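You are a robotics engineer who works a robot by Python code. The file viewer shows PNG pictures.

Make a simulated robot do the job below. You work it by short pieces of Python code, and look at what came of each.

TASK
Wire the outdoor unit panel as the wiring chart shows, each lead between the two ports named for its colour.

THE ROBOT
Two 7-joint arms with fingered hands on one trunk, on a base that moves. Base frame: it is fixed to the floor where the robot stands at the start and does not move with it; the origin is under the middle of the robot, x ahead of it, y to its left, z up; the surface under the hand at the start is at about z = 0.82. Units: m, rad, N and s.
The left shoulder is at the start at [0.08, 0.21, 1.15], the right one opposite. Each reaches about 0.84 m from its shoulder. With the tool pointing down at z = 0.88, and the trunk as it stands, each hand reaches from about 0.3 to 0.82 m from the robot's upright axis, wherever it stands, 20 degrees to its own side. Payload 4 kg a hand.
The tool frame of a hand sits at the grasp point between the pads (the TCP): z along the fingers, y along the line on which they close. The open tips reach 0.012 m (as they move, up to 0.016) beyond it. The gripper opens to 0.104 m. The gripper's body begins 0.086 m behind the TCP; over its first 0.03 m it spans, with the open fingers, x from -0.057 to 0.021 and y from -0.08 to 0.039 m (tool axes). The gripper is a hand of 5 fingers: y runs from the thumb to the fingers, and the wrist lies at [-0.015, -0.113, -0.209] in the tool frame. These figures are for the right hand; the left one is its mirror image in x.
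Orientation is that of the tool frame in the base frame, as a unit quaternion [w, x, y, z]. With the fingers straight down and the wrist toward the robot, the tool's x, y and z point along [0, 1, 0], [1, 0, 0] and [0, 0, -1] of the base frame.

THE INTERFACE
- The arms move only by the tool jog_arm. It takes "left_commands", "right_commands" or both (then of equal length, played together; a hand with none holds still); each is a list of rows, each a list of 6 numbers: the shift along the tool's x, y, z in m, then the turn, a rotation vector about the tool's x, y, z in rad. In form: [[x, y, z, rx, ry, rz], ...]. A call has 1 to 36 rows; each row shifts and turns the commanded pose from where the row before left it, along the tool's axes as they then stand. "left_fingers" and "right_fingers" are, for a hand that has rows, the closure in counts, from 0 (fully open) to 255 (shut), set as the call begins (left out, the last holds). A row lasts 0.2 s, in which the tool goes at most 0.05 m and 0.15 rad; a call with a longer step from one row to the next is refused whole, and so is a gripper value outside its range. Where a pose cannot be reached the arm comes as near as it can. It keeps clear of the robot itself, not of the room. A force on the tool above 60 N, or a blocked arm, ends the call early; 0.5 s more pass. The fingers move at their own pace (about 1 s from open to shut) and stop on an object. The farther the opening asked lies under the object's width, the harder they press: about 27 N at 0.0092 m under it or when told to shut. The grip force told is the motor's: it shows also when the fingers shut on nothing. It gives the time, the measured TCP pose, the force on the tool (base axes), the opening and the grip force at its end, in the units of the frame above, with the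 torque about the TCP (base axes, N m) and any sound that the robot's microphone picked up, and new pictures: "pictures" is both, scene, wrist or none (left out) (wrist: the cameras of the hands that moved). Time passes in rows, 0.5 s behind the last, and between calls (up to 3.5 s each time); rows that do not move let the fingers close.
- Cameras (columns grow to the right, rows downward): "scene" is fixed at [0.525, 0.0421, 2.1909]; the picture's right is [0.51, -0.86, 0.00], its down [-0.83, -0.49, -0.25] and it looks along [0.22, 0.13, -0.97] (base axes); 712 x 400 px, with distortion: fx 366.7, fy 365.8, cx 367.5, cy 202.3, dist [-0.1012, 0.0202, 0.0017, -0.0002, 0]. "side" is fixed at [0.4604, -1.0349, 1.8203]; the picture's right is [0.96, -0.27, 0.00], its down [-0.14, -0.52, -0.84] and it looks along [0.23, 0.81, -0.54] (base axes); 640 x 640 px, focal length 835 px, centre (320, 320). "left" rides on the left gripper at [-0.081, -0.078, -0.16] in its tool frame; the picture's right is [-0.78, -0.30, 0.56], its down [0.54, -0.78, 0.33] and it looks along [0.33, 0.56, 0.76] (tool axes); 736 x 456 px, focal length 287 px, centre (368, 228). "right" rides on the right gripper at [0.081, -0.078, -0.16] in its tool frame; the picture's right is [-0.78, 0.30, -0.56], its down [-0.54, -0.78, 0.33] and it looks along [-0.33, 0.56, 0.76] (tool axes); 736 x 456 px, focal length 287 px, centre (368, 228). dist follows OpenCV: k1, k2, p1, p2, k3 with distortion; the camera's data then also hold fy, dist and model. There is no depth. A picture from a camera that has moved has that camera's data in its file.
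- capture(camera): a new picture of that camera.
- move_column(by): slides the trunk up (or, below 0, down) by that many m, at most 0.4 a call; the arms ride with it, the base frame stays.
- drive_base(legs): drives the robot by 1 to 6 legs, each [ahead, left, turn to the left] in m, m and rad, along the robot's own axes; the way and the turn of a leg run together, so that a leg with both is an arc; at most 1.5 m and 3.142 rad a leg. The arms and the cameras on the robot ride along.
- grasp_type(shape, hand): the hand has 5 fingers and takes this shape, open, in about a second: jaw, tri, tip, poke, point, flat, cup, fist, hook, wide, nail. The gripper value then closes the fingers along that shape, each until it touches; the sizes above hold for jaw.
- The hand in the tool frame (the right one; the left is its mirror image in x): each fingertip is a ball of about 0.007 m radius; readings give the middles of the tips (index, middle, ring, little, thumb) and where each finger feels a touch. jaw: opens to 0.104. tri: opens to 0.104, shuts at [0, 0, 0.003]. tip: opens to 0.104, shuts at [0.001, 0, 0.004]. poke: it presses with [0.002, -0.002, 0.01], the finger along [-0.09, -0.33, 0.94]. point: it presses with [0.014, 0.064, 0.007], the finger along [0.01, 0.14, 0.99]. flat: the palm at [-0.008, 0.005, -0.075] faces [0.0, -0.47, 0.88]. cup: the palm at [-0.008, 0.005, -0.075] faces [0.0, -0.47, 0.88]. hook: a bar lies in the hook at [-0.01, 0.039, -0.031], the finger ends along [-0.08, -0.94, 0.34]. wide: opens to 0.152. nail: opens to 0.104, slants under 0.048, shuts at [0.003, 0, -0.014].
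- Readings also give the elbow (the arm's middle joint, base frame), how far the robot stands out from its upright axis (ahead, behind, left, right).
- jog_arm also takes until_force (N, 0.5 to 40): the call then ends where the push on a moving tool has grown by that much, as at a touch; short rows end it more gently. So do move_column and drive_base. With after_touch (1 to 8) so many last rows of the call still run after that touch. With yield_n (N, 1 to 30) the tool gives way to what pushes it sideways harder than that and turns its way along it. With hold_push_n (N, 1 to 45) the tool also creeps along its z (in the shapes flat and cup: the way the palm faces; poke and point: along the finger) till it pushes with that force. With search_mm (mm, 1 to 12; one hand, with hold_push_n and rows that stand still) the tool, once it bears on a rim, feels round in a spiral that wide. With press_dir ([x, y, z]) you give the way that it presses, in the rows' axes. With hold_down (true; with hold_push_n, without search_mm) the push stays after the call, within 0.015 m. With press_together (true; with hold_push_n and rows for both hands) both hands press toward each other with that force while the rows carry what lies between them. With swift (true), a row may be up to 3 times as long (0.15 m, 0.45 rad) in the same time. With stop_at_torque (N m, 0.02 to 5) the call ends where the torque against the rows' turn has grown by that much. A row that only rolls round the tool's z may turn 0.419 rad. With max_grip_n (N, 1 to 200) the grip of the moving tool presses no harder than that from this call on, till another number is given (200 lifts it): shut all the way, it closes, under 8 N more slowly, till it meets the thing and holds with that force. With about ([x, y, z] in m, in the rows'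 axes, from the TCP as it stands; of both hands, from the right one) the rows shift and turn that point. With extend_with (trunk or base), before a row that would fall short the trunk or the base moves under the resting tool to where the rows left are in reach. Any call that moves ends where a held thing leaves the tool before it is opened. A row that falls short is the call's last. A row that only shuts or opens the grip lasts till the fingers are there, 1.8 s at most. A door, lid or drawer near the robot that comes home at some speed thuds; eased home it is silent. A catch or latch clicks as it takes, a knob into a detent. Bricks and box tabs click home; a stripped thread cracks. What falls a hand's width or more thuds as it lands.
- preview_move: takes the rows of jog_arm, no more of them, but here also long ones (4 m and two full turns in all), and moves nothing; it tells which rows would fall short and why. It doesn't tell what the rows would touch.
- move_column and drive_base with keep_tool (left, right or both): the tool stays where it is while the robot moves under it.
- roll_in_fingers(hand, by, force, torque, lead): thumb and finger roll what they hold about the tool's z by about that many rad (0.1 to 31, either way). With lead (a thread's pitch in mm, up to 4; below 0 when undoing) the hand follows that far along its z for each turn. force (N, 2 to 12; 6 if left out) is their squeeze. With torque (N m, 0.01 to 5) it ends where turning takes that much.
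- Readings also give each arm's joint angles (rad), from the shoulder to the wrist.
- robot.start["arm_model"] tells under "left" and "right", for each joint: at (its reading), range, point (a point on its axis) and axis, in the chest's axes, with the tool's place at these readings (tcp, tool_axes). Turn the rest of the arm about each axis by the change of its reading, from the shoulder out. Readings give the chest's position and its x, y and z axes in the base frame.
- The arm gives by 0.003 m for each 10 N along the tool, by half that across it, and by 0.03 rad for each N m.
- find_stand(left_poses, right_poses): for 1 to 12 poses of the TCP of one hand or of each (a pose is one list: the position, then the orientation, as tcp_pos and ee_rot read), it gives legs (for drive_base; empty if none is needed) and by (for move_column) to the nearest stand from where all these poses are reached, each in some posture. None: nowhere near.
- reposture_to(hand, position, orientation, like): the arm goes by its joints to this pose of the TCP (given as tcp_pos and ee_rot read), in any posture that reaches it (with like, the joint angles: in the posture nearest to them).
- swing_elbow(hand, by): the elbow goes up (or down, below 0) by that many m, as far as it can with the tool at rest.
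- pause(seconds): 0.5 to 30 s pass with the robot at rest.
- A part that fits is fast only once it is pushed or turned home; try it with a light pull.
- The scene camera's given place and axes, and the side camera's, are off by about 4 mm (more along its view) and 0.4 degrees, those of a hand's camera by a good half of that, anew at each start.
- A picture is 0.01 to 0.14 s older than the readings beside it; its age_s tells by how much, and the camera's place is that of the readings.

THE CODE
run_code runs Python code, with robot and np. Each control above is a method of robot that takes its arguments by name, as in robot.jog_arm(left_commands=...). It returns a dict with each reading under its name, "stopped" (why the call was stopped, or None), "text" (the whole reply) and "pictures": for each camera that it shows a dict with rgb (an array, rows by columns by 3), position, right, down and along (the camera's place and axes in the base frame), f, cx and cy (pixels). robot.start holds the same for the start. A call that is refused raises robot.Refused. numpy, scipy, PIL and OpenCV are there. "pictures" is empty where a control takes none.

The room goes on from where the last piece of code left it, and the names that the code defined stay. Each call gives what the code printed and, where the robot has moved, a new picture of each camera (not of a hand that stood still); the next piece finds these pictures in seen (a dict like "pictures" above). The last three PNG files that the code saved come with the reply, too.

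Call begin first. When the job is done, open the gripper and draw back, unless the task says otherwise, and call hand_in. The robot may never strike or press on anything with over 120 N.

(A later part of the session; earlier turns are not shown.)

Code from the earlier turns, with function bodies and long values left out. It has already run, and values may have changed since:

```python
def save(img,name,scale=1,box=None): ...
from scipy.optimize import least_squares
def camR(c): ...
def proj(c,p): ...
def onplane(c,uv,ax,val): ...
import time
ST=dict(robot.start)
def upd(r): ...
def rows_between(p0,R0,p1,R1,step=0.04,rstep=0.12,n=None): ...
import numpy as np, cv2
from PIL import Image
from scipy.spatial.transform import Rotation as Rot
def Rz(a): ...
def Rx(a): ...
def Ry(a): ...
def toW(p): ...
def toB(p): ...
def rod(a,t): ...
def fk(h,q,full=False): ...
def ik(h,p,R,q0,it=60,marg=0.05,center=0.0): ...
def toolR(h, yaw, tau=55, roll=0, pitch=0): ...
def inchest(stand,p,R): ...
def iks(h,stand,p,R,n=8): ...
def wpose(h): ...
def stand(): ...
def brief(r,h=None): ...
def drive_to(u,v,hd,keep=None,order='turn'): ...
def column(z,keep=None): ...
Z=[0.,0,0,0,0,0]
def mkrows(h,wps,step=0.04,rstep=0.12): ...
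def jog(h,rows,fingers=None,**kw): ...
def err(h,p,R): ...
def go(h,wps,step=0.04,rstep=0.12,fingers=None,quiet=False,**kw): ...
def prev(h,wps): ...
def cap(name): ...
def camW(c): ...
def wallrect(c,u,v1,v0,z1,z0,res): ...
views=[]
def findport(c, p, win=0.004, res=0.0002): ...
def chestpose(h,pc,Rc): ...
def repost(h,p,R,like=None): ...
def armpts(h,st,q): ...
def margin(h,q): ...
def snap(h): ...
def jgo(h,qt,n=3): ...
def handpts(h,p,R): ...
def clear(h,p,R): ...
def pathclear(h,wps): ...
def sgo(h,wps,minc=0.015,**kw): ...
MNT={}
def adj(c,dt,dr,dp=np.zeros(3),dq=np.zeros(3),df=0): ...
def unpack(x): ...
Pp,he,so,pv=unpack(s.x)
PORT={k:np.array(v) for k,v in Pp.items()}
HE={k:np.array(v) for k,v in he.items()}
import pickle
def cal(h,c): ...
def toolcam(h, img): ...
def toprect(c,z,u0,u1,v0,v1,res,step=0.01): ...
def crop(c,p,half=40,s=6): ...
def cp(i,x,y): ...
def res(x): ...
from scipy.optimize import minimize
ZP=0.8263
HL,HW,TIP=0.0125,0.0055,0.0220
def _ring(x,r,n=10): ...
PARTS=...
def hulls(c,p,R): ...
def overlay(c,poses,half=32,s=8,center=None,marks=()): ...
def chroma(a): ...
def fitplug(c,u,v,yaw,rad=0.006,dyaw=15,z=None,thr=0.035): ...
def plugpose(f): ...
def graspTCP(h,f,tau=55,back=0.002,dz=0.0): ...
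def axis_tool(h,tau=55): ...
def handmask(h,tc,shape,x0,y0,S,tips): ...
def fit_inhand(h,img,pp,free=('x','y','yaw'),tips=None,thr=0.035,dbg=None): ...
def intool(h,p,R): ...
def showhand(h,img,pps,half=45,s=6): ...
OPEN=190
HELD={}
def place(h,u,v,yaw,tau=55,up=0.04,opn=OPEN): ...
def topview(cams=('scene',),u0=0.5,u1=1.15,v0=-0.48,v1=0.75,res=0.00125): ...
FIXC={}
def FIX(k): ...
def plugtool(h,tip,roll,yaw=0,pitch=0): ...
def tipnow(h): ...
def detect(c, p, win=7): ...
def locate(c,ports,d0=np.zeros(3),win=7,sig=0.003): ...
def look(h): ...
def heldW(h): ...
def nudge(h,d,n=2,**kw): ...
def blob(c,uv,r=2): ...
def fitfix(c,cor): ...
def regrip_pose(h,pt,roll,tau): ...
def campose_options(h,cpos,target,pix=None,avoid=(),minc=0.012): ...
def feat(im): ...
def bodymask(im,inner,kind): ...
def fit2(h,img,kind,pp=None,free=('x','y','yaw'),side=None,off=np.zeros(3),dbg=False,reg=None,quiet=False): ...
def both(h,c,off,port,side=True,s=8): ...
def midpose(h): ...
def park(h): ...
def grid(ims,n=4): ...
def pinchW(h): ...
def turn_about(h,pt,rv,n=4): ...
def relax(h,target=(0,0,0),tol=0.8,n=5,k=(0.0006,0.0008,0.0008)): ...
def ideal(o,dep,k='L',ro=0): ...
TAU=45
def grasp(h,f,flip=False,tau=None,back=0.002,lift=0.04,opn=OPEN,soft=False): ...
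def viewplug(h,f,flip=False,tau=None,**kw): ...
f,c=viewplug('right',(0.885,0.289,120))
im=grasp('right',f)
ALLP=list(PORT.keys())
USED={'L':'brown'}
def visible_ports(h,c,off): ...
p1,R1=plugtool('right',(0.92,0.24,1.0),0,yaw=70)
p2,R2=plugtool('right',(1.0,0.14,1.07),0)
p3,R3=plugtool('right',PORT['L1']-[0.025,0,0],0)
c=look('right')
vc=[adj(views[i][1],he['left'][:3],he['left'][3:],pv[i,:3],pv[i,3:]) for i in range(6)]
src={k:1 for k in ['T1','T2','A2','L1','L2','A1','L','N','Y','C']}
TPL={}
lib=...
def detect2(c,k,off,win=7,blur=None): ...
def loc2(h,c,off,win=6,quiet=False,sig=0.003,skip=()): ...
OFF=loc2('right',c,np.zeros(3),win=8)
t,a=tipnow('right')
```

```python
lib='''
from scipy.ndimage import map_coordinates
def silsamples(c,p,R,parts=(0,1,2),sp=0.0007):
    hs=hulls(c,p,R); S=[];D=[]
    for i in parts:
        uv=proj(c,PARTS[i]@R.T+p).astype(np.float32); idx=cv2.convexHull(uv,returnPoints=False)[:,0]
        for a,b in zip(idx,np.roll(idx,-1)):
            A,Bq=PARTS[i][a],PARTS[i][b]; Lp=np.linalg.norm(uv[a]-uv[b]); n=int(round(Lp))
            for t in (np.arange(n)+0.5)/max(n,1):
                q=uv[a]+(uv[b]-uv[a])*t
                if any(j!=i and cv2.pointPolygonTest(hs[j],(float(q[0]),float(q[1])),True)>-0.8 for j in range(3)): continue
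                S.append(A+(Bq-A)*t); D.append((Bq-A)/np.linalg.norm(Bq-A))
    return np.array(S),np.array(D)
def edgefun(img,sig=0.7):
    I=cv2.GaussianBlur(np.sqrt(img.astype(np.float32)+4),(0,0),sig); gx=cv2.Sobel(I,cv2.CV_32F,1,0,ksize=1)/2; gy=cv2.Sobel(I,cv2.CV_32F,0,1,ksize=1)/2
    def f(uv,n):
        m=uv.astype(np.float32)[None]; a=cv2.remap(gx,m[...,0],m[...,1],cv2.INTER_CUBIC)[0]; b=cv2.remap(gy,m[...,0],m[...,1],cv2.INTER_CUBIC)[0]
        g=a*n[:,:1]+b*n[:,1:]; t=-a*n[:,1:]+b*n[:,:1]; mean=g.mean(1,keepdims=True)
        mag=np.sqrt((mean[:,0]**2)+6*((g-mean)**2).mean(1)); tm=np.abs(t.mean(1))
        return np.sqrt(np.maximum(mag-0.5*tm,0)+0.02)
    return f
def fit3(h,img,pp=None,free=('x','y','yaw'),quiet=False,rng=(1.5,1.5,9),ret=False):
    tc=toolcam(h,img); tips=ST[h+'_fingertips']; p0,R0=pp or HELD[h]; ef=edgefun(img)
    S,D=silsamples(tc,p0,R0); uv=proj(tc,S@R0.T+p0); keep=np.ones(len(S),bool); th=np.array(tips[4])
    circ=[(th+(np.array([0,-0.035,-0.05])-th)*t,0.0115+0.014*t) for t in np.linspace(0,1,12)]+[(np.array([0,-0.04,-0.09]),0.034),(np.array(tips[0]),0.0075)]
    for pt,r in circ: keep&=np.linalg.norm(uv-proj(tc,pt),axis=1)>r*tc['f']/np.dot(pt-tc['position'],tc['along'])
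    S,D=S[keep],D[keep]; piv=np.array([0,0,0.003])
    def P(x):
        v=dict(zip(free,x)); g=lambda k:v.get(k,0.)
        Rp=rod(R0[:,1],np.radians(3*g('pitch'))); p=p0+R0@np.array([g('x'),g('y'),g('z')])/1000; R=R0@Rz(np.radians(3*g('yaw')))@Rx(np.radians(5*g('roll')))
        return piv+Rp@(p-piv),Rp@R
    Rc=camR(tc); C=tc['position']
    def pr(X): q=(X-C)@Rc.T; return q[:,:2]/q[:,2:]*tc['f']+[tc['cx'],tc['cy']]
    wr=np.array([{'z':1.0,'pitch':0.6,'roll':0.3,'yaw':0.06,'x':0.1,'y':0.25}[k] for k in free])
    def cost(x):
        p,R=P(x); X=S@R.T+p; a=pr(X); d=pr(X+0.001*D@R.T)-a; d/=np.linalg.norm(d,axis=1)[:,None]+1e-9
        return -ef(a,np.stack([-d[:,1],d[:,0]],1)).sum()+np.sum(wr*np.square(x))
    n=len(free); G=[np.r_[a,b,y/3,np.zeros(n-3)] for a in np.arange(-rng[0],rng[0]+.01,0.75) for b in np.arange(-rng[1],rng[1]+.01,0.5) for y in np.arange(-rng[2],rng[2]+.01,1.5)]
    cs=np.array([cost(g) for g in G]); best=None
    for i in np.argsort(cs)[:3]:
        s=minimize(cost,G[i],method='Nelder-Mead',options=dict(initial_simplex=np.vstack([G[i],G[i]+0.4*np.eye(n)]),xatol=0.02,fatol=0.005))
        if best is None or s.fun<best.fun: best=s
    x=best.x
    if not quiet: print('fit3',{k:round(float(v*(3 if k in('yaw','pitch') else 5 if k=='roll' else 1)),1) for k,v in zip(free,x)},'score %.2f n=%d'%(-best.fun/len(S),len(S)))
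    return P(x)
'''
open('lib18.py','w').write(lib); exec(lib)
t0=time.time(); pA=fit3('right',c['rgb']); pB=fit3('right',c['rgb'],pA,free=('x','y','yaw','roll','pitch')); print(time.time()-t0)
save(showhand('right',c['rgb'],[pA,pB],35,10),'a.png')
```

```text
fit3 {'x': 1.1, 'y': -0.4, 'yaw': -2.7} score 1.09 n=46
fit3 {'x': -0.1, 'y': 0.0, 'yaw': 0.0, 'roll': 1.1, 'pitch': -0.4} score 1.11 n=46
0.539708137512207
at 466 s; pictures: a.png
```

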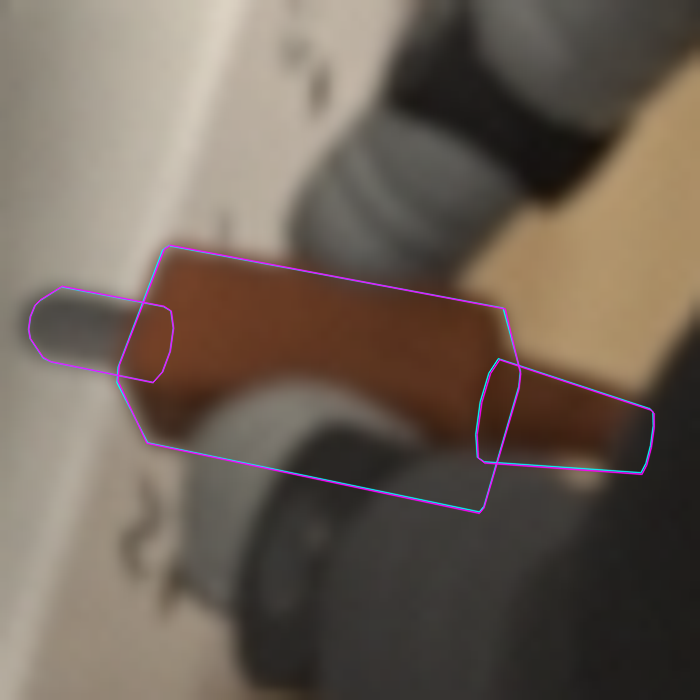

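```python
lib='''
def heard(r): return [l for l in r['text'].split(chr(10)) if l.startswith('heard')]
def align(h,port,roll,gap=0.004,n=5,tol=0.0006):
    global OFF
    for it in range(n):
        c=look(h); OFF=loc2(h,c,OFF,quiet=it>0); HELD[h]=fit3(h,c['rgb'],quiet=True)
        t,a=tipnow(h); d=t-PORT[port]-OFF; ang=np.degrees(np.hypot(a[1],a[2])); print(' align',(d*1000).round(1),'ang %.1f'%ang)
        if np.hypot(d[1],d[2])<tol and ang<2.0 and abs(d[0]+gap)<0.003: break
        if it==n-1: print(' NOT CONVERGED'); break
        p,R=plugtool(h,PORT[port]+OFF-[gap,0,0],roll)
        if ang<1.2: nudge(h,-(d+[gap,0,0])*(1 if np.linalg.norm(d+[gap,0,0])>0.003 else 0.8),max(2,int(abs(d[0])/0.005)))
        else: go(h,[(p,R)],step=0.005,rstep=0.03,quiet=True)
    return c
def push(h,port,fmax=21,n=16,step=0.002,gain=0.6,fstop=None):
    global OFF
    ims=[]; lat=np.zeros(3); snapped=False; H0=HELD[h]; th0=np.array(ST[h+'_fingertips'][4])
    for i in range(n):
        r=nudge(h,np.array([step,0,0])+lat,2); hd=heard(r); c=look(h); hd+=heard(ST); F=toW(ST[h+'_mean force'])
        OFF=loc2(h,c,OFF,quiet=True,skip=(port,),win=4)
        pp=fit3(h,c['rgb'],quiet=True,rng=(1.5,1.0,6)); HELD[h]=pp
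        p,R=heldW(h); t=p+R@[TIP,0,0]-PORT[port]-OFF; pw=pinchW(h); A=p+R[:,0]*np.dot(pw-p,R[:,0])-PORT[port]-OFF
        lat=np.clip(-gain*np.array([0,A[1],A[2]]),-0.0015,0.0015) if F[0]<-1.2 else np.clip(-gain*np.array([0,t[1],t[2]]),-0.001,0.001)
        print(' tip',(t*1000).round(1),'A',(A*1000).round(1),'F',F.round(1),'g %.0f'%ST[h+'_gripper_force'],'th %.1f'%(np.linalg.norm(np.array(ST[h+'_fingertips'][4])-th0)*1000),hd or '')
        ims.append(overlay(c,[heldW(h)],28,4,center=PORT[port]+OFF-[0.014,0,0],marks=[PORT[port]+OFF]))
        if hd: snapped=True; break
        if F[0]<-fmax or (fstop and F[0]<-fstop): break
    return snapped,ims
'''
open('lib19.py','w').write(lib); exec(lib)
HELD['right']=pA
c=align('right','L1',0)
ok,ims=push('right','L1',fmax=19); print(ok)
save(grid(ims,6),'a.png')
```

```text
off [-1.6 -2.5  1.2] rot [-0.01 -0.09  0.  ] A1:0.97/0.0 A2:0.98/0.1 L1:0.97/0.1 L2:0.97/0.0 T1:0.98/0.0 T2:0.98/0.2
 align [-22.9  -0.1  -0.8] ang 2.6
 align [-4.3 -0.1  0.1] ang 1.0
 tip [-2.6  1.  -0.4] A [-27.    0.7  -0.4] F [ 0.2 -0.1 -0.6] g 12 th 0.0 
 tip [-0.9  0.1  0.4] A [-25.    0.4   0.5] F [ 0.  -0.1 -0.1] g 12 th 1.4 
 tip [2.  0.4 0.7] A [-22.7   1.    0.6] F [-1.3 -1.3 -0.2] g 12 th 0.7 
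 tip [0.5 0.2 0.8] A [-22.1   0.3   0.7] F [-2.1  0.6  0.6] g 27 th 1.7 
 tip [1.9 0.6 1.3] A [-21.2  -0.4   1.2] F [-3.7  0.7  0.7] g 27 th 1.8 
 tip [2.3 0.4 0.4] A [-20.6  -0.6   0.3] F [-6.4  1.3  1.2] g 27 th 1.6 
 tip [2.7 1.6 0.1] A [-19.3  -1.3   0.1] F [-8.7  0.4  1.6] g 27 th 1.6 
 tip [2.9 0.3 0.3] A [-19.1  -0.3   0.3] F [-9.8  0.3  1.6] g 27 th 2.5 
 tip [ 8.7 -0.7 -0.4] A [-14.3  -0.8  -0.4] F [-8.7  0.4  1.7] g 27 th 0.8 ['heard: snap']
True
at 481 s; pictures: scene, right, side, a.png
```

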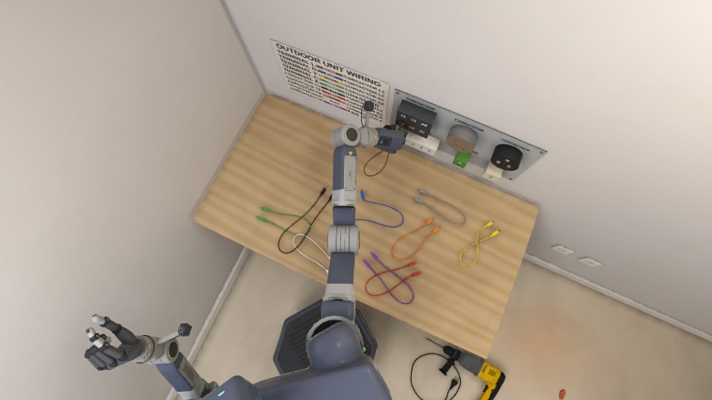

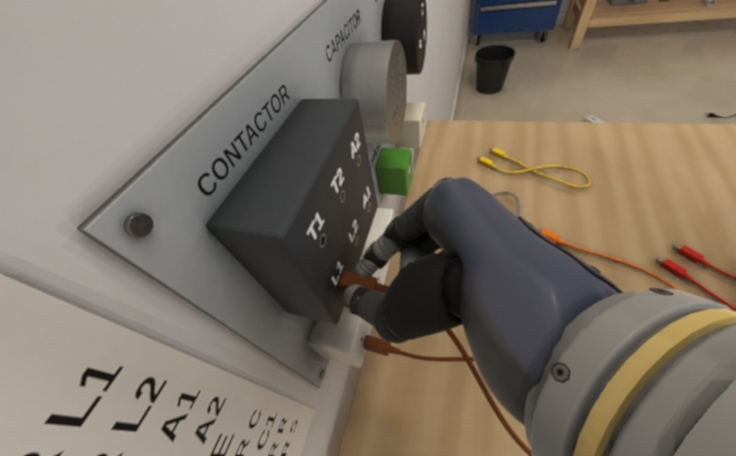

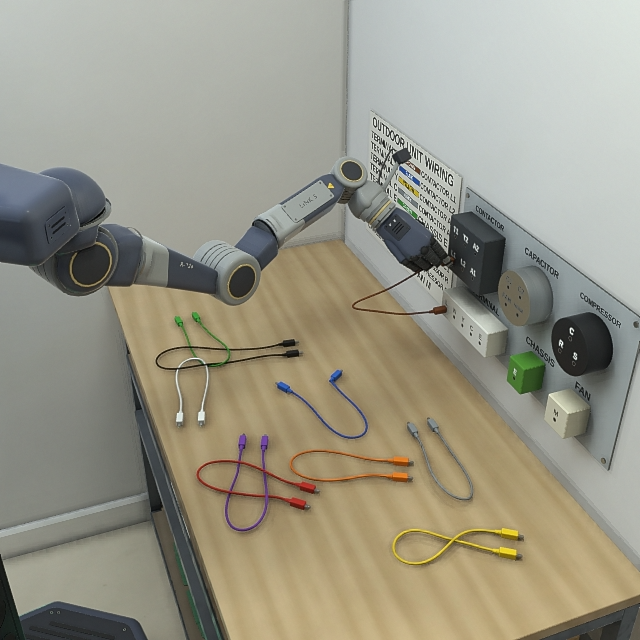

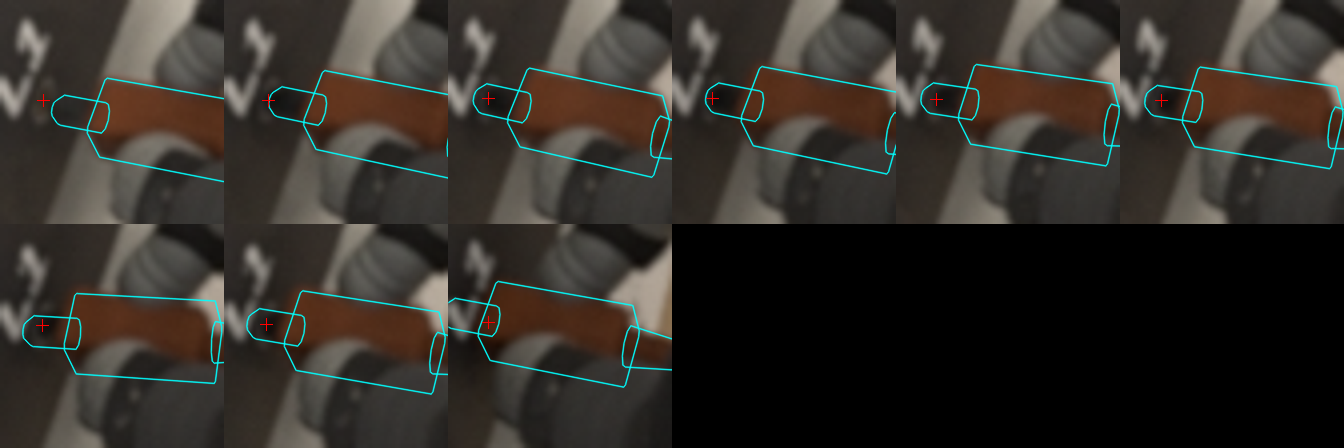

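```python
lib='''
def finish(h,port,col,roll,opn=205,out=0.04,back=0.02):
    F=toW(ST[h+'_mean force'])
    if F[0]>-10.5: r=nudge(h,[0.0006*(12+F[0]),0,0]); r=upd(robot.pause(seconds=0.5)); print(' seat F',toW(r[h+'_mean force']).round(1),heard(r))
    u0=pinchW(h)[0]
    r=relax(h,(3.5,0,0),tol=1.0,n=7,k=(0.0005,0.0006,0.0006)); print(' pull F',toW(r[h+'_mean force']).round(1),'moved %.1f'%((pinchW(h)[0]-u0)*1000))
    if toW(r[h+'_mean force'])[0]<2: raise Exception('pull test failed')
    r=relax(h,(-1,0,0),tol=1.0,n=4,k=(0.0005,0.0006,0.0006))
    r=jog(h,[Z]*3,fingers=opn); HELD.pop(h,None); USED[port]=col
    p,R=wpose(h); up=Rx(np.radians(roll))@[0,0,1]
    r=go(h,[(p+up*0.5*out-[0.5*back,0,0],None),(p+up*out-[back,0,0],None)],step=0.006,until_force=8,quiet=True)
    return checkseat(h,port,roll)
def checkseat(h,port,roll,c=None):
    global OFF
    c=c or look(h); OFF=loc2(h,c,OFF,quiet=True)
    return overlay(c,[ideal(OFF,0.0095,port,roll)],28,8,center=PORT[port]+OFF-[0.012,0,0])
'''
open('lib20.py','w').write(lib); exec(lib)
a=finish('right','L1','brown',0)
save(a,'a.png')
sgo('right',[((0.93,0.05,1.15),None),((0.80,0.03,1.05),toolR('right',60,45))],quiet=True)
c=look('right'); save(toprect(c,ZP,0.65,1.05,-0.1,0.35,0.0008,0.05),'b.png')
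```

```text
seat F [-10.4  -0.    1.3] []
 pull F [4.3 0.1 0.2] moved -3.3
at 500 s; pictures: scene, right, side, a.png, b.png
```

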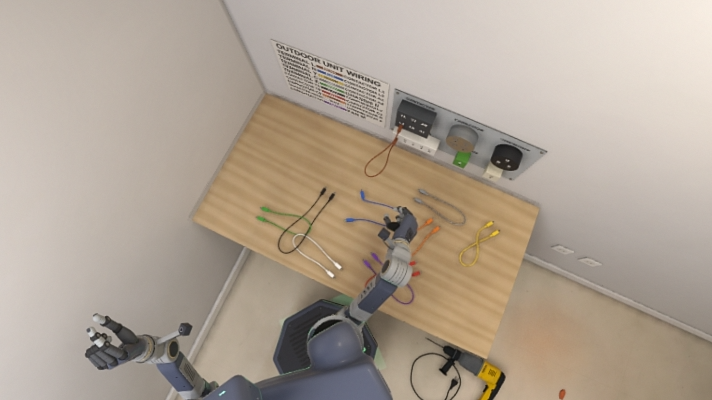

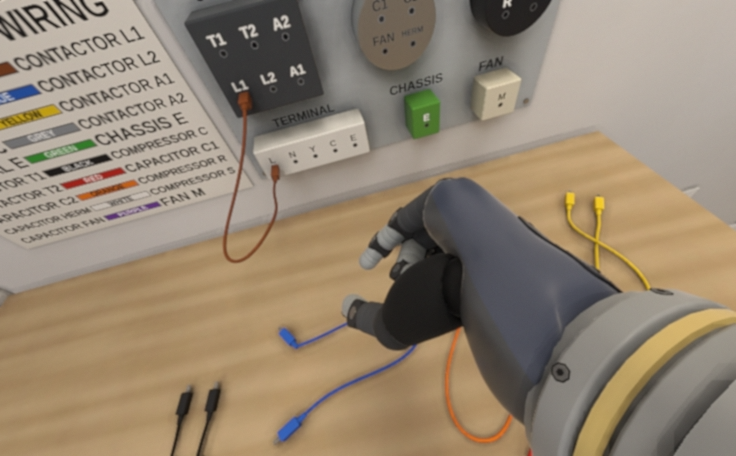

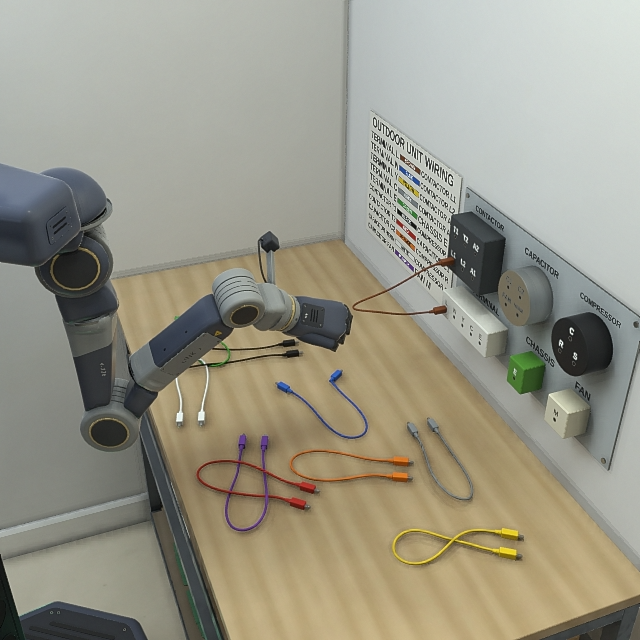

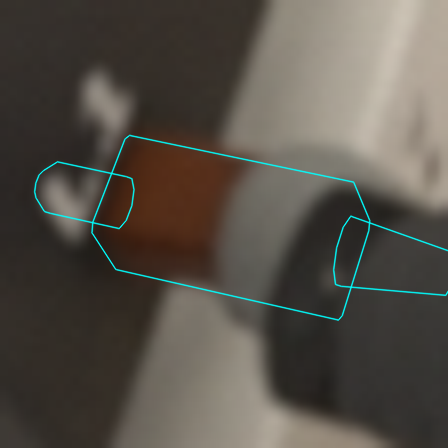

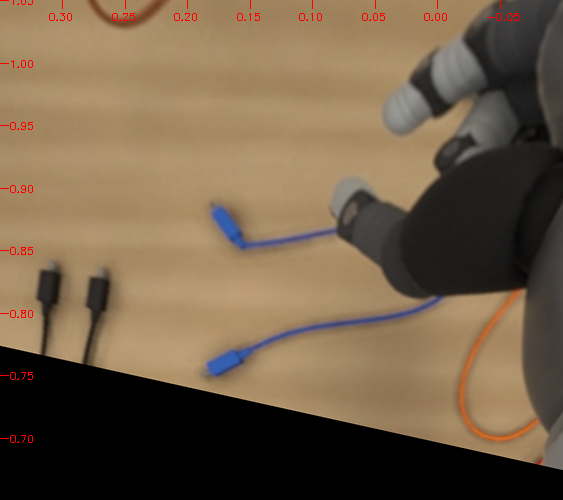

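```python
sgo('right',[((0.78,0.08,0.92),toolR('right',40,45))],quiet=True)
f,c=viewplug('right',(0.874,0.17,38)); print(toW(ST['right_elbow']))
a=overlay(c,[plugpose(f)],40,5)
im=grasp('right',f,back=0.004,lift=0.03); save(np.hstack([a,im]),'a.png'); print(toW(ST['right_elbow']))
```

```text
plug (0.8712, 0.1684, 34.2665)
[ 0.3698 -0.0004  0.9734]
touch dz 0.0003 [ 0.0008  0.     -0.0003] [None, None, None, None, [-0.0053, -0.0228, 0.0123]]
t=511 stopped=None | r p=[0.866  0.1641 0.8315] F=[0.  0.1 1.1] w=0.0086 g=12.5 right_touch: [[0.0025, 0.0064, 0.0039], -, -, -, [0.0008, -0.0062, 0.0024]]
inhand fit {'x': -0.7, 'y': -1.9, 'yaw': 4.7}
t=512 stopped=None | r p=[0.8674 0.1662 0.8615] F=[ 0.7  0.  -0.3] w=0.0087 g=12.1 right_touch: [[0.0018, 0.0059, 0.0038], -, -, -, [0.0015, -0.0064, 0.0026]]
inhand fit {'x': 0.6, 'y': 0.1, 'yaw': -1.7}
[0.4179 0.0079 0.9718]
at 513 s; pictures: scene, right, side, a.png
```

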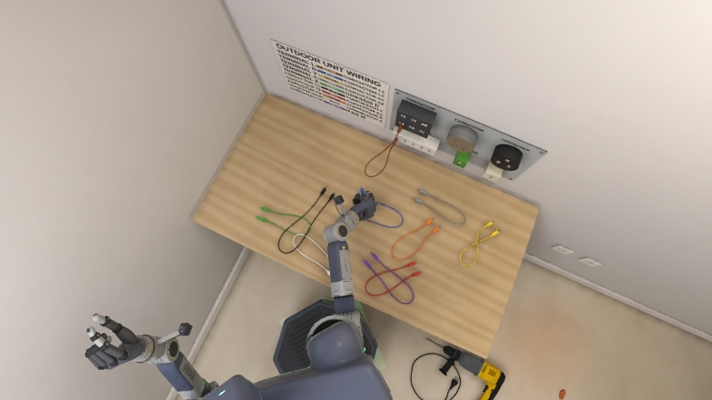

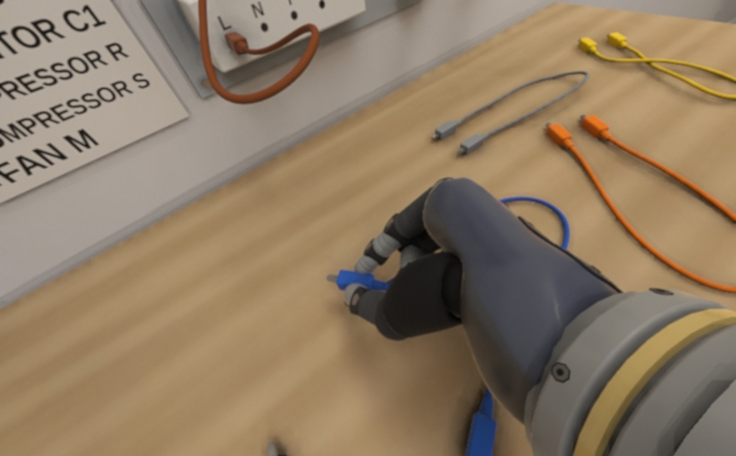

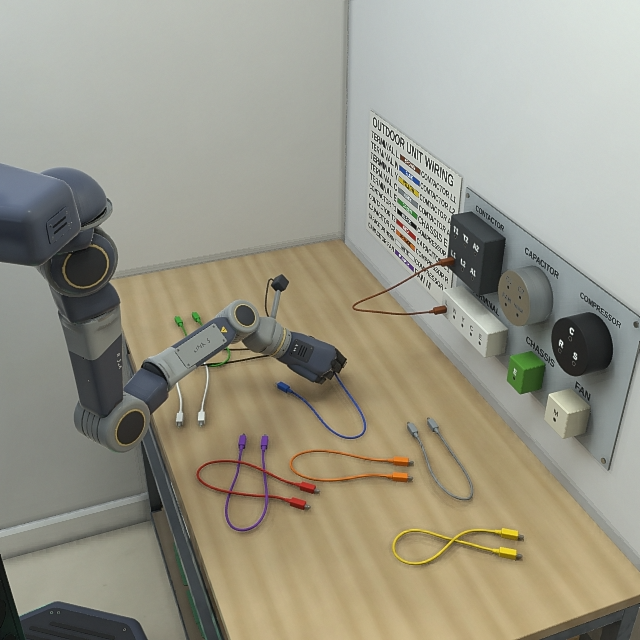

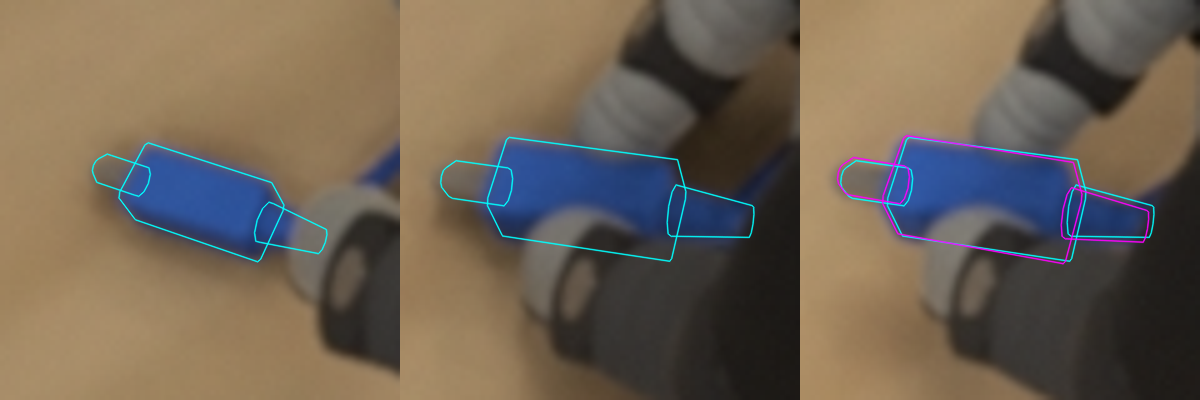

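```python
lib='''
def carry(h,port,roll,vias,gap=0.022,**kw):
    w=[plugtool(h,v[0],v[1],yaw=v[2]) for v in vias]+[plugtool(h,PORT[port]+OFF-[gap,0,0],roll)]
    t=prev(h,w+[(w[-1][0]+[gap+0.022,0,0],w[-1][1])])['text']
    if not t.startswith('every'): raise Exception(t.split(chr(10))[0])
    sgo(h,w,step=0.015,rstep=0.08,minc=0.01,**kw); print(' q',ST[h+'_joint angles'],'elbow',toW(ST[h+'_elbow']).round(2))
    c=look(h); HELD[h]=fit3(h,c['rgb'])
    return c
'''
open('lib21.py','w').write(lib); exec(lib)
c=carry('right','N',90,[((0.87,0.03,0.92),30,15),((0.99,0.05,0.957),90,0)])
c=align('right','N',90)
save(both('right',c,OFF,'N',False),'a.png')
```

```text
t=520 stopped=None | r p=[1.0345 0.0879 0.961 ] F=[-0.1  0.6 -0.5] w=0.0059 g=11.5 right_touch: [[0.0015, 0.0069, 0.0038], -, -, -, [0.0015, -0.0052, 0.0022]]
 q [0.969, 0.733, 0.222, 0.941, 0.639, -1.21, 2.054] elbow [0.59 0.01 1.03]
fit3 {'x': -0.7, 'y': 0.9, 'yaw': 0.6} score 1.09 n=54
off [-1.5 -1.8  1.9] rot [ 0.07 -0.   -0.07] C:0.99/0.1 E:0.98/0.1 N:0.98/0.1 Y:0.99/0.0
 align [-23.1  -3.2   1.9] ang 0.5
 align [-4.4 -0.6  0.1] ang 0.8
 align [-4.5 -0.1  1. ] ang 0.7
 align [-3.8  0.2  0.4] ang 0.5
at 525 s; pictures: scene, right, side, a.png
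```

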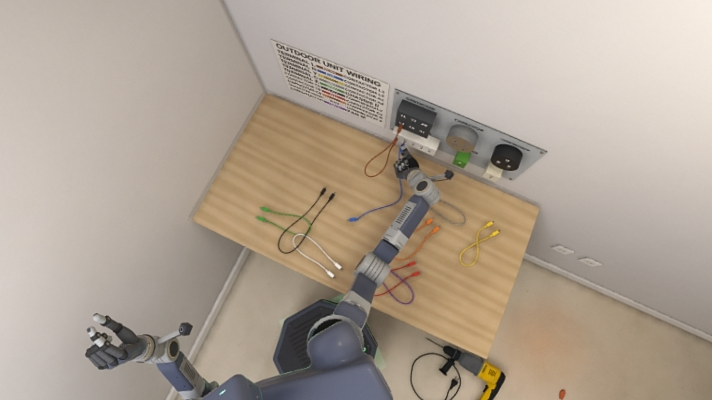

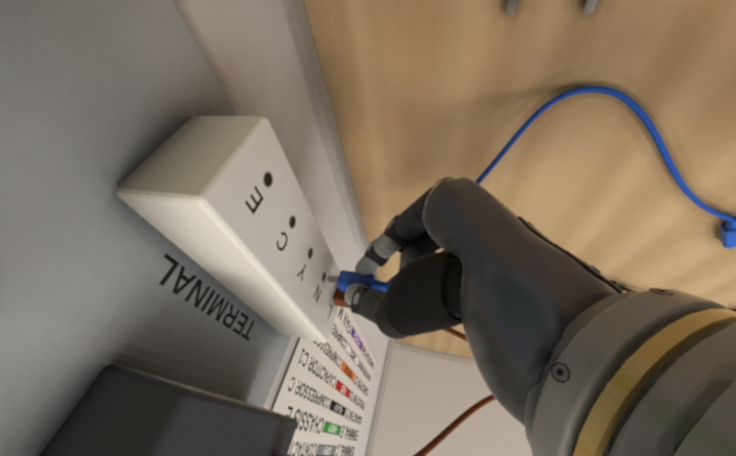

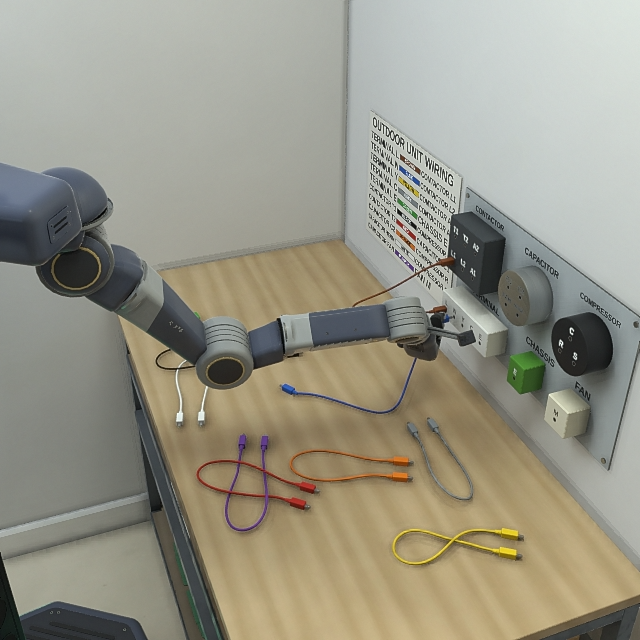

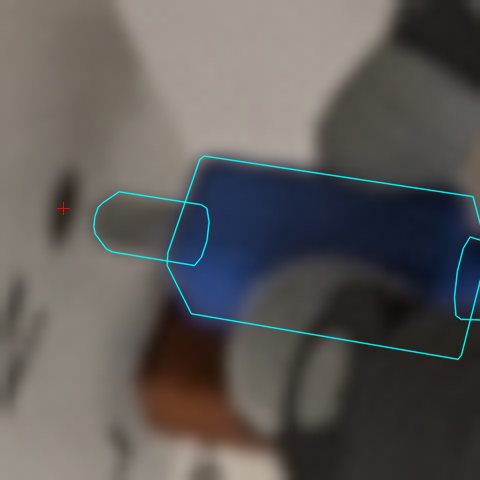

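```python
ok,ims=push('right','N',fmax=19); print(ok)
if ok: ims.append(cv2.resize(finish('right','N','blue',90),(224,224)))
save(grid(ims,6),'a.png')
```

```text
tip [-1.6  0.  -0.1] A [-26.3   0.2  -0.3] F [-0.1  0.1 -0. ] g 12 th 0.0 
 tip [-0.2  0.7 -0.5] A [-25.4   0.7   0.2] F [-0.5 -0.3 -0.8] g 13 th 0.3 
 tip [ 1.4  0.2 -0.3] A [-22.9   0.2  -0.3] F [-2.1 -0.7 -1.6] g 28 th 2.0 
 tip [ 1.2 -0.7  0.4] A [-22.6  -0.6  -0.7] F [-4.3 -0.3 -1.2] g 27 th 1.8 
 tip [ 2.1 -0.5  0.5] A [-21.6  -0.5  -0.6] F [-5.8 -0.8 -1.4] g 28 th 2.3 
 tip [3.2 0.1 0.1] A [-20.5   0.1  -0.4] F [-8.7 -1.3 -1.6] g 27 th 2.0 
 tip [3.7 0.5 0.1] A [-20.1   0.4  -0.8] F [-10.4  -1.7  -1.1] g 27 th 1.8 
 tip [ 7.8 -0.3  0.4] A [-16.   -0.2  -0.1] F [-8.7 -1.9 -1. ] g 28 th 2.6 ['heard: snap']
True
 seat F [-9.7 -1.6 -1.9] []
 pull F [3.3 0.6 0.3] moved -3.7
at 548 s; pictures: scene, right, side, a.png
```

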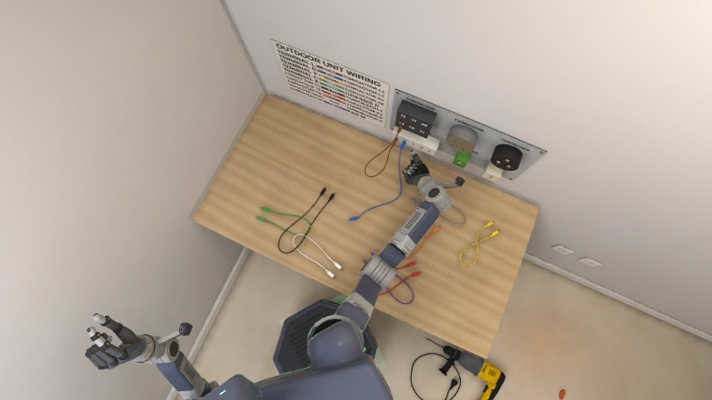

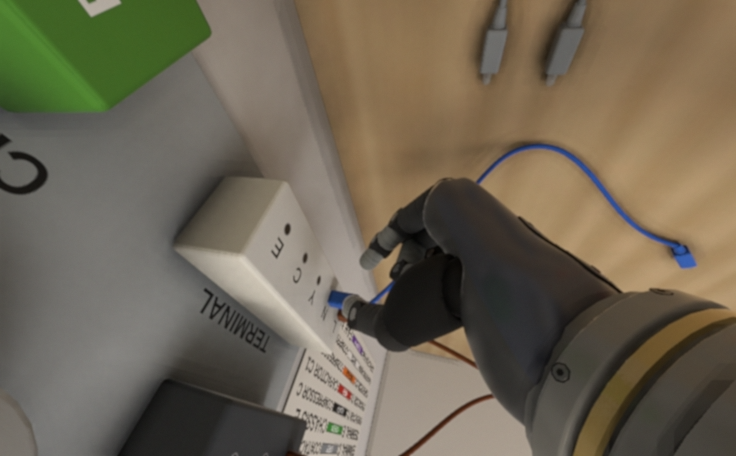

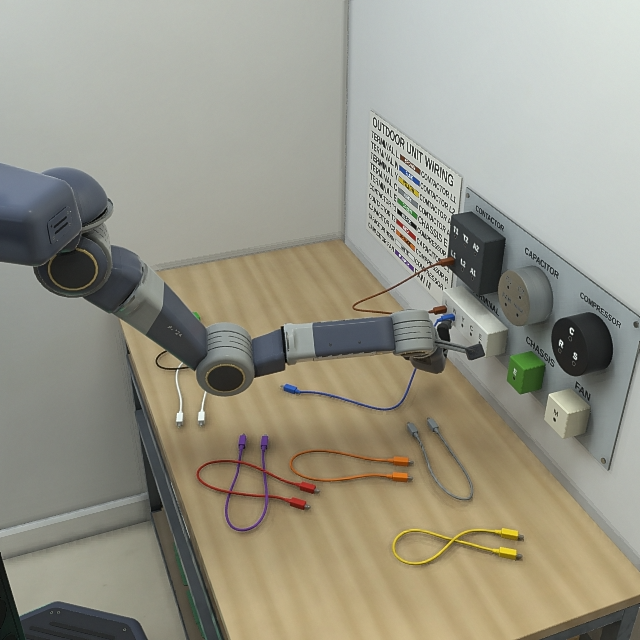

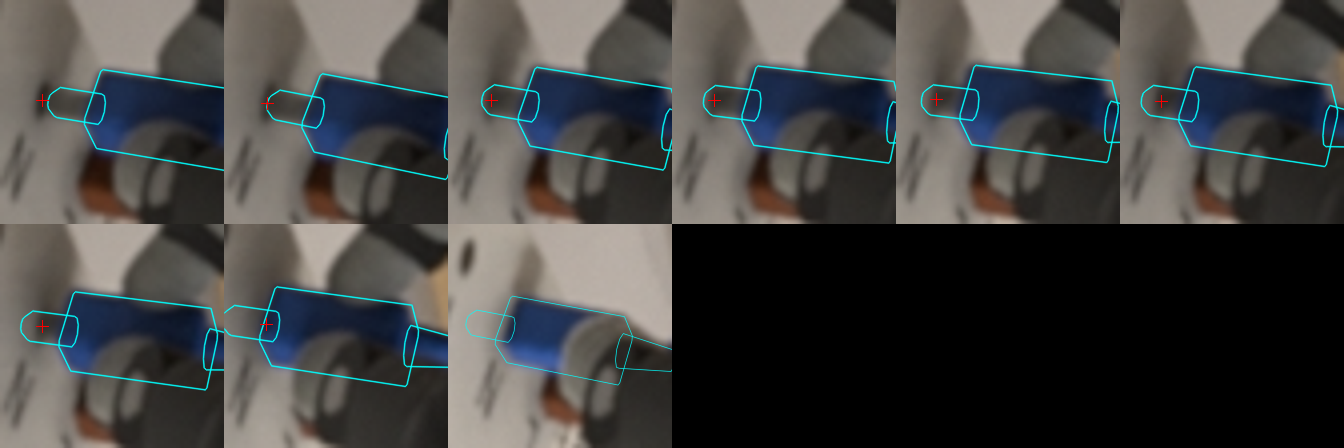

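```python
lib='''
def guess(px,yaw,dyaw=40,cam='scene'):
    c=FIX(cam); p=onplane(c,px,2,ZP); f=fitplug(c,p[0],p[1],yaw,rad=0.006,dyaw=dyaw); f=tuple(round(float(x),4) for x in f); print('guess',f); return f
'''
open('lib22.py','w').write(lib); exec(lib)
f=guess((354,218),125)
sgo('right',[((0.98,-0.02,0.98),None),((0.80,0.0,0.97),toolR('right',70,45,30))],quiet=True,step=0.03)
f,c=viewplug('right',f,dyaw=25); print(toW(ST['right_elbow']))
save(overlay(c,[plugpose(f)],40,5),'a.png')
```

```text
guess (0.7753, 0.1596, 133.1186)
plug (0.7706, 0.1611, 129.3187)
[ 0.5348 -0.0289  1.0039]
at 556 s; pictures: scene, right, side, a.png
```

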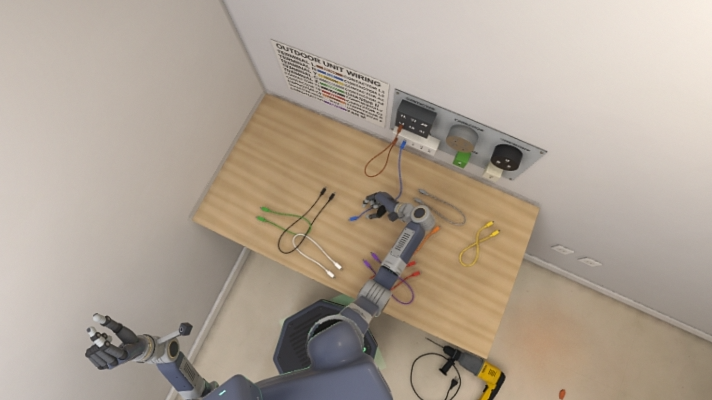

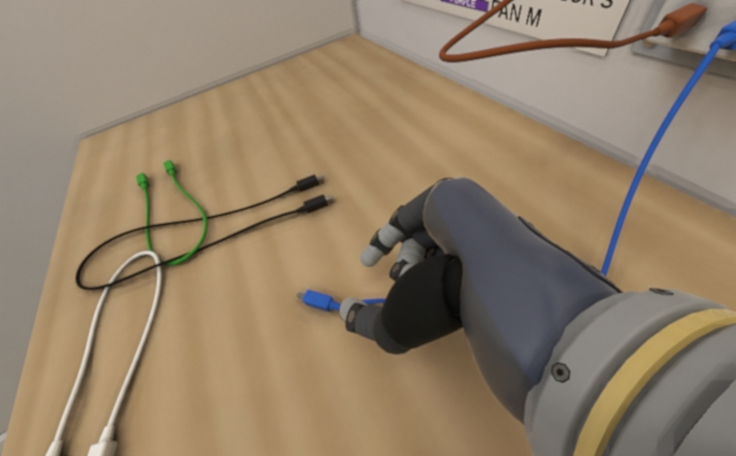

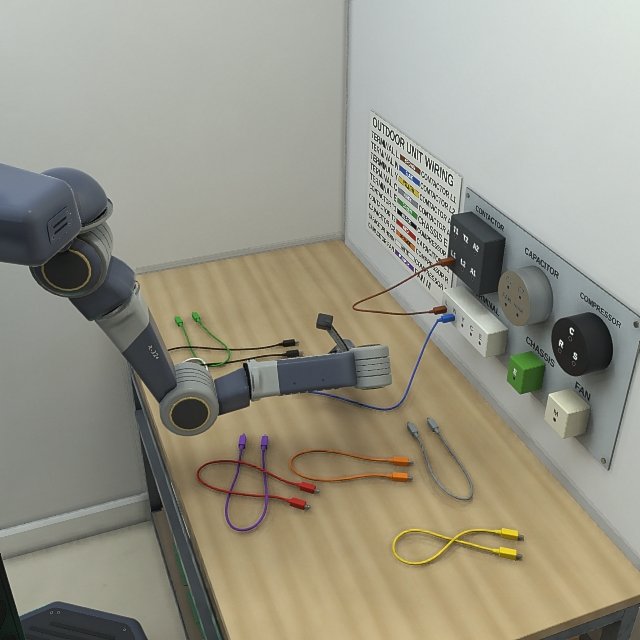

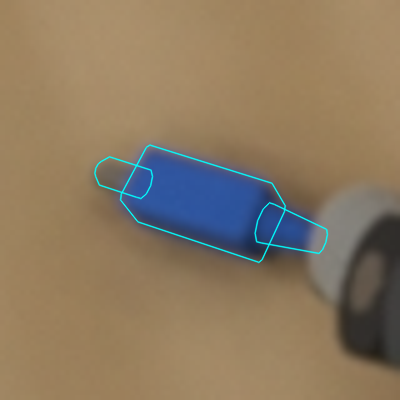

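```python
im=grasp('right',f,back=0.004)
c=carry('right','L2',60,[((0.78,0.06,1.0),20,70),((0.92,0.02,1.07),60,0),((1.01,0.06,1.07),60,0)])
c=align('right','L2',60)
save(np.hstack([im,cv2.resize(both('right',c,OFF,'L2',False),(400,400))]),'a.png')
```

```text
touch dz 0.0002 [-0.001   0.0018 -0.0002] [None, None, None, None, [-0.005, -0.0229, 0.0111]]
t=562 stopped=None | r p=[0.7765 0.1551 0.8308] F=[-0.1 -0.3  0.8] w=0.0060 g=12.2 right_touch: [[0.0007, 0.0062, 0.0037], -, -, -, [0.0005, -0.0066, 0.0041]]
inhand fit {'x': -1.9, 'y': -0.7, 'yaw': 4.6}
t=564 stopped=None | r p=[0.7764 0.1562 0.8729] F=[-0.5 -0.  -0.1] w=0.0060 g=11.5 right_touch: [[0.0012, 0.0062, 0.0034], -, -, -, [0.0002, -0.0056, 0.0028]]
inhand fit {'x': 0.1, 'y': 0.2, 'yaw': -0.0}
t=575 stopped=None | r p=[1.0323 0.0786 1.0711] F=[ 0.5 -0.2  0. ] w=0.0056 g=12.5 right_touch: [[0.0009, 0.0063, 0.0036], -, -, -, [0.0007, -0.0058, 0.0031]]
 q [0.925, 0.937, 0.005, 1.169, 0.162, -1.546, 2.281] elbow [0.63 0.02 1.08]
fit3 {'x': 0.0, 'y': 0.3, 'yaw': -1.7} score 1.25 n=52
off [-1.6 -1.7  0.9] rot [ 0.04 -0.05 -0.08] A1:0.98/0.1 A2:0.99/0.1 C:0.96/0.1 C1:0.95/0.1 E:0.97/0.1 FAN:0.98/0.0 L2:0.97/0.1 T1:0.98/0.0 T2:0.98/0.2 Y:0.92/0.1
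 align [-24.5  -1.9  -1.2] ang 1.6
 align [-4.1  0.4  0.7] ang 0.9
 align [-3.5  0.5  0.9] ang 0.5
 align [-4.7  0.   0.3] ang 1.0
at 582 s; pictures: scene, right, side, a.png
```

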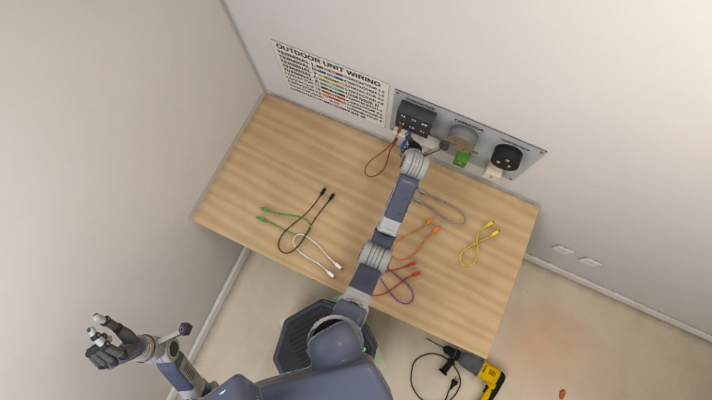

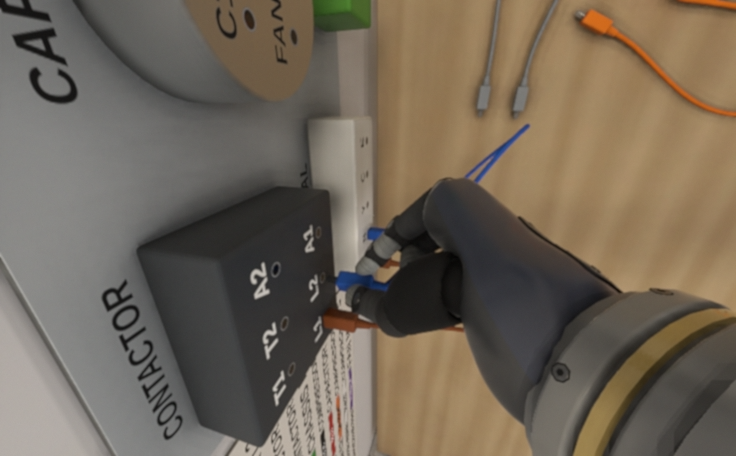

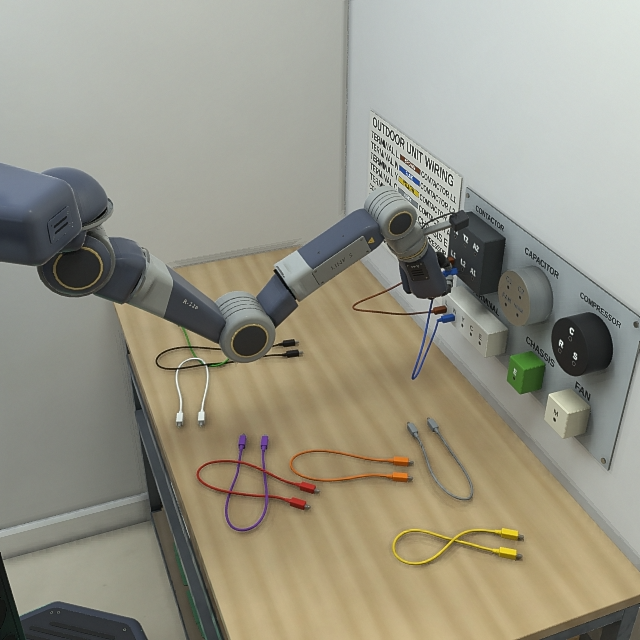

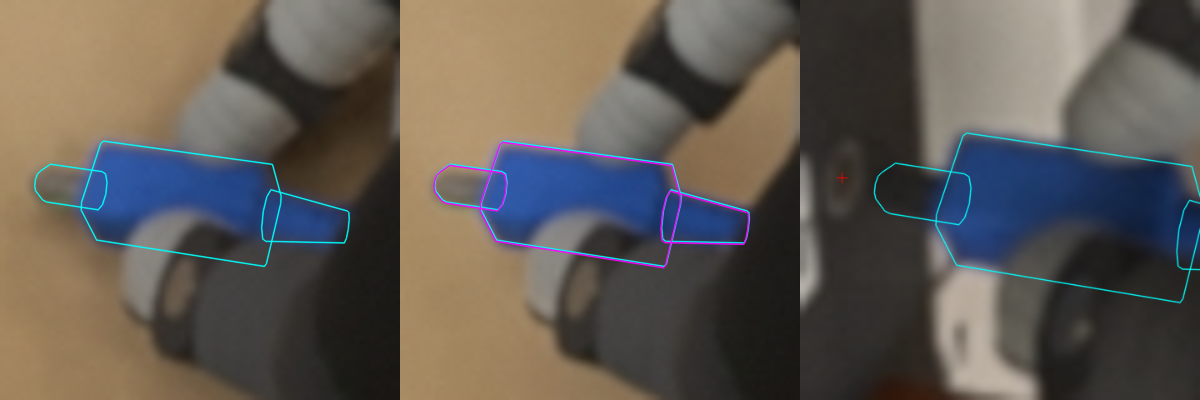

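```python
ok,ims=push('right','L2',fmax=17); print(ok)
if ok: ims.append(cv2.resize(finish('right','L2','blue',60),(224,224)))
save(grid(ims[-6:],6),'a.png')
```

```text
tip [-1.2 -0.1 -1.1] A [-26.7   0.3  -0.6] F [-0.5 -0.1  0.3] g 12 th 2.3 
 tip [ 0.1  0.  -0.2] A [-26.    0.3   0.2] F [-1.9 -0.5  0.7] g 12 th 1.1 
 tip [ 1.9 -0.4  0.3] A [-23.9  -0.9  -0.9] F [-2.2 -0.8  0.4] g 27 th 2.1 
 tip [ 2.8 -0.3  0.3] A [-22.7  -0.7  -0.7] F [-6.1 -1.   0.3] g 27 th 2.0 
 tip [ 2.9  0.  -0.2] A [-22.3  -0.2  -0.8] F [-7.  -1.1  0.4] g 27 th 2.0 
 tip [ 3.  -0.1  0.1] A [-21.6  -0.    0. ] F [-9.  -1.2  0.2] g 27 th 2.0 
 tip [4.7 0.2 0.5] A [-21.   -0.3  -0.4] F [-11.3  -1.6   0.6] g 27 th 2.3 
 tip [ 8.5 -0.3  0.1] A [-17.3   0.3   0.9] F [-8.7 -1.7  0.5] g 27 th 3.0 ['heard: snap']
True
 seat F [-11.9  -2.    0.8] []
 pull F [ 4.1  0.1 -0.5] moved -3.1
at 608 s; pictures: scene, right, side, a.png
```

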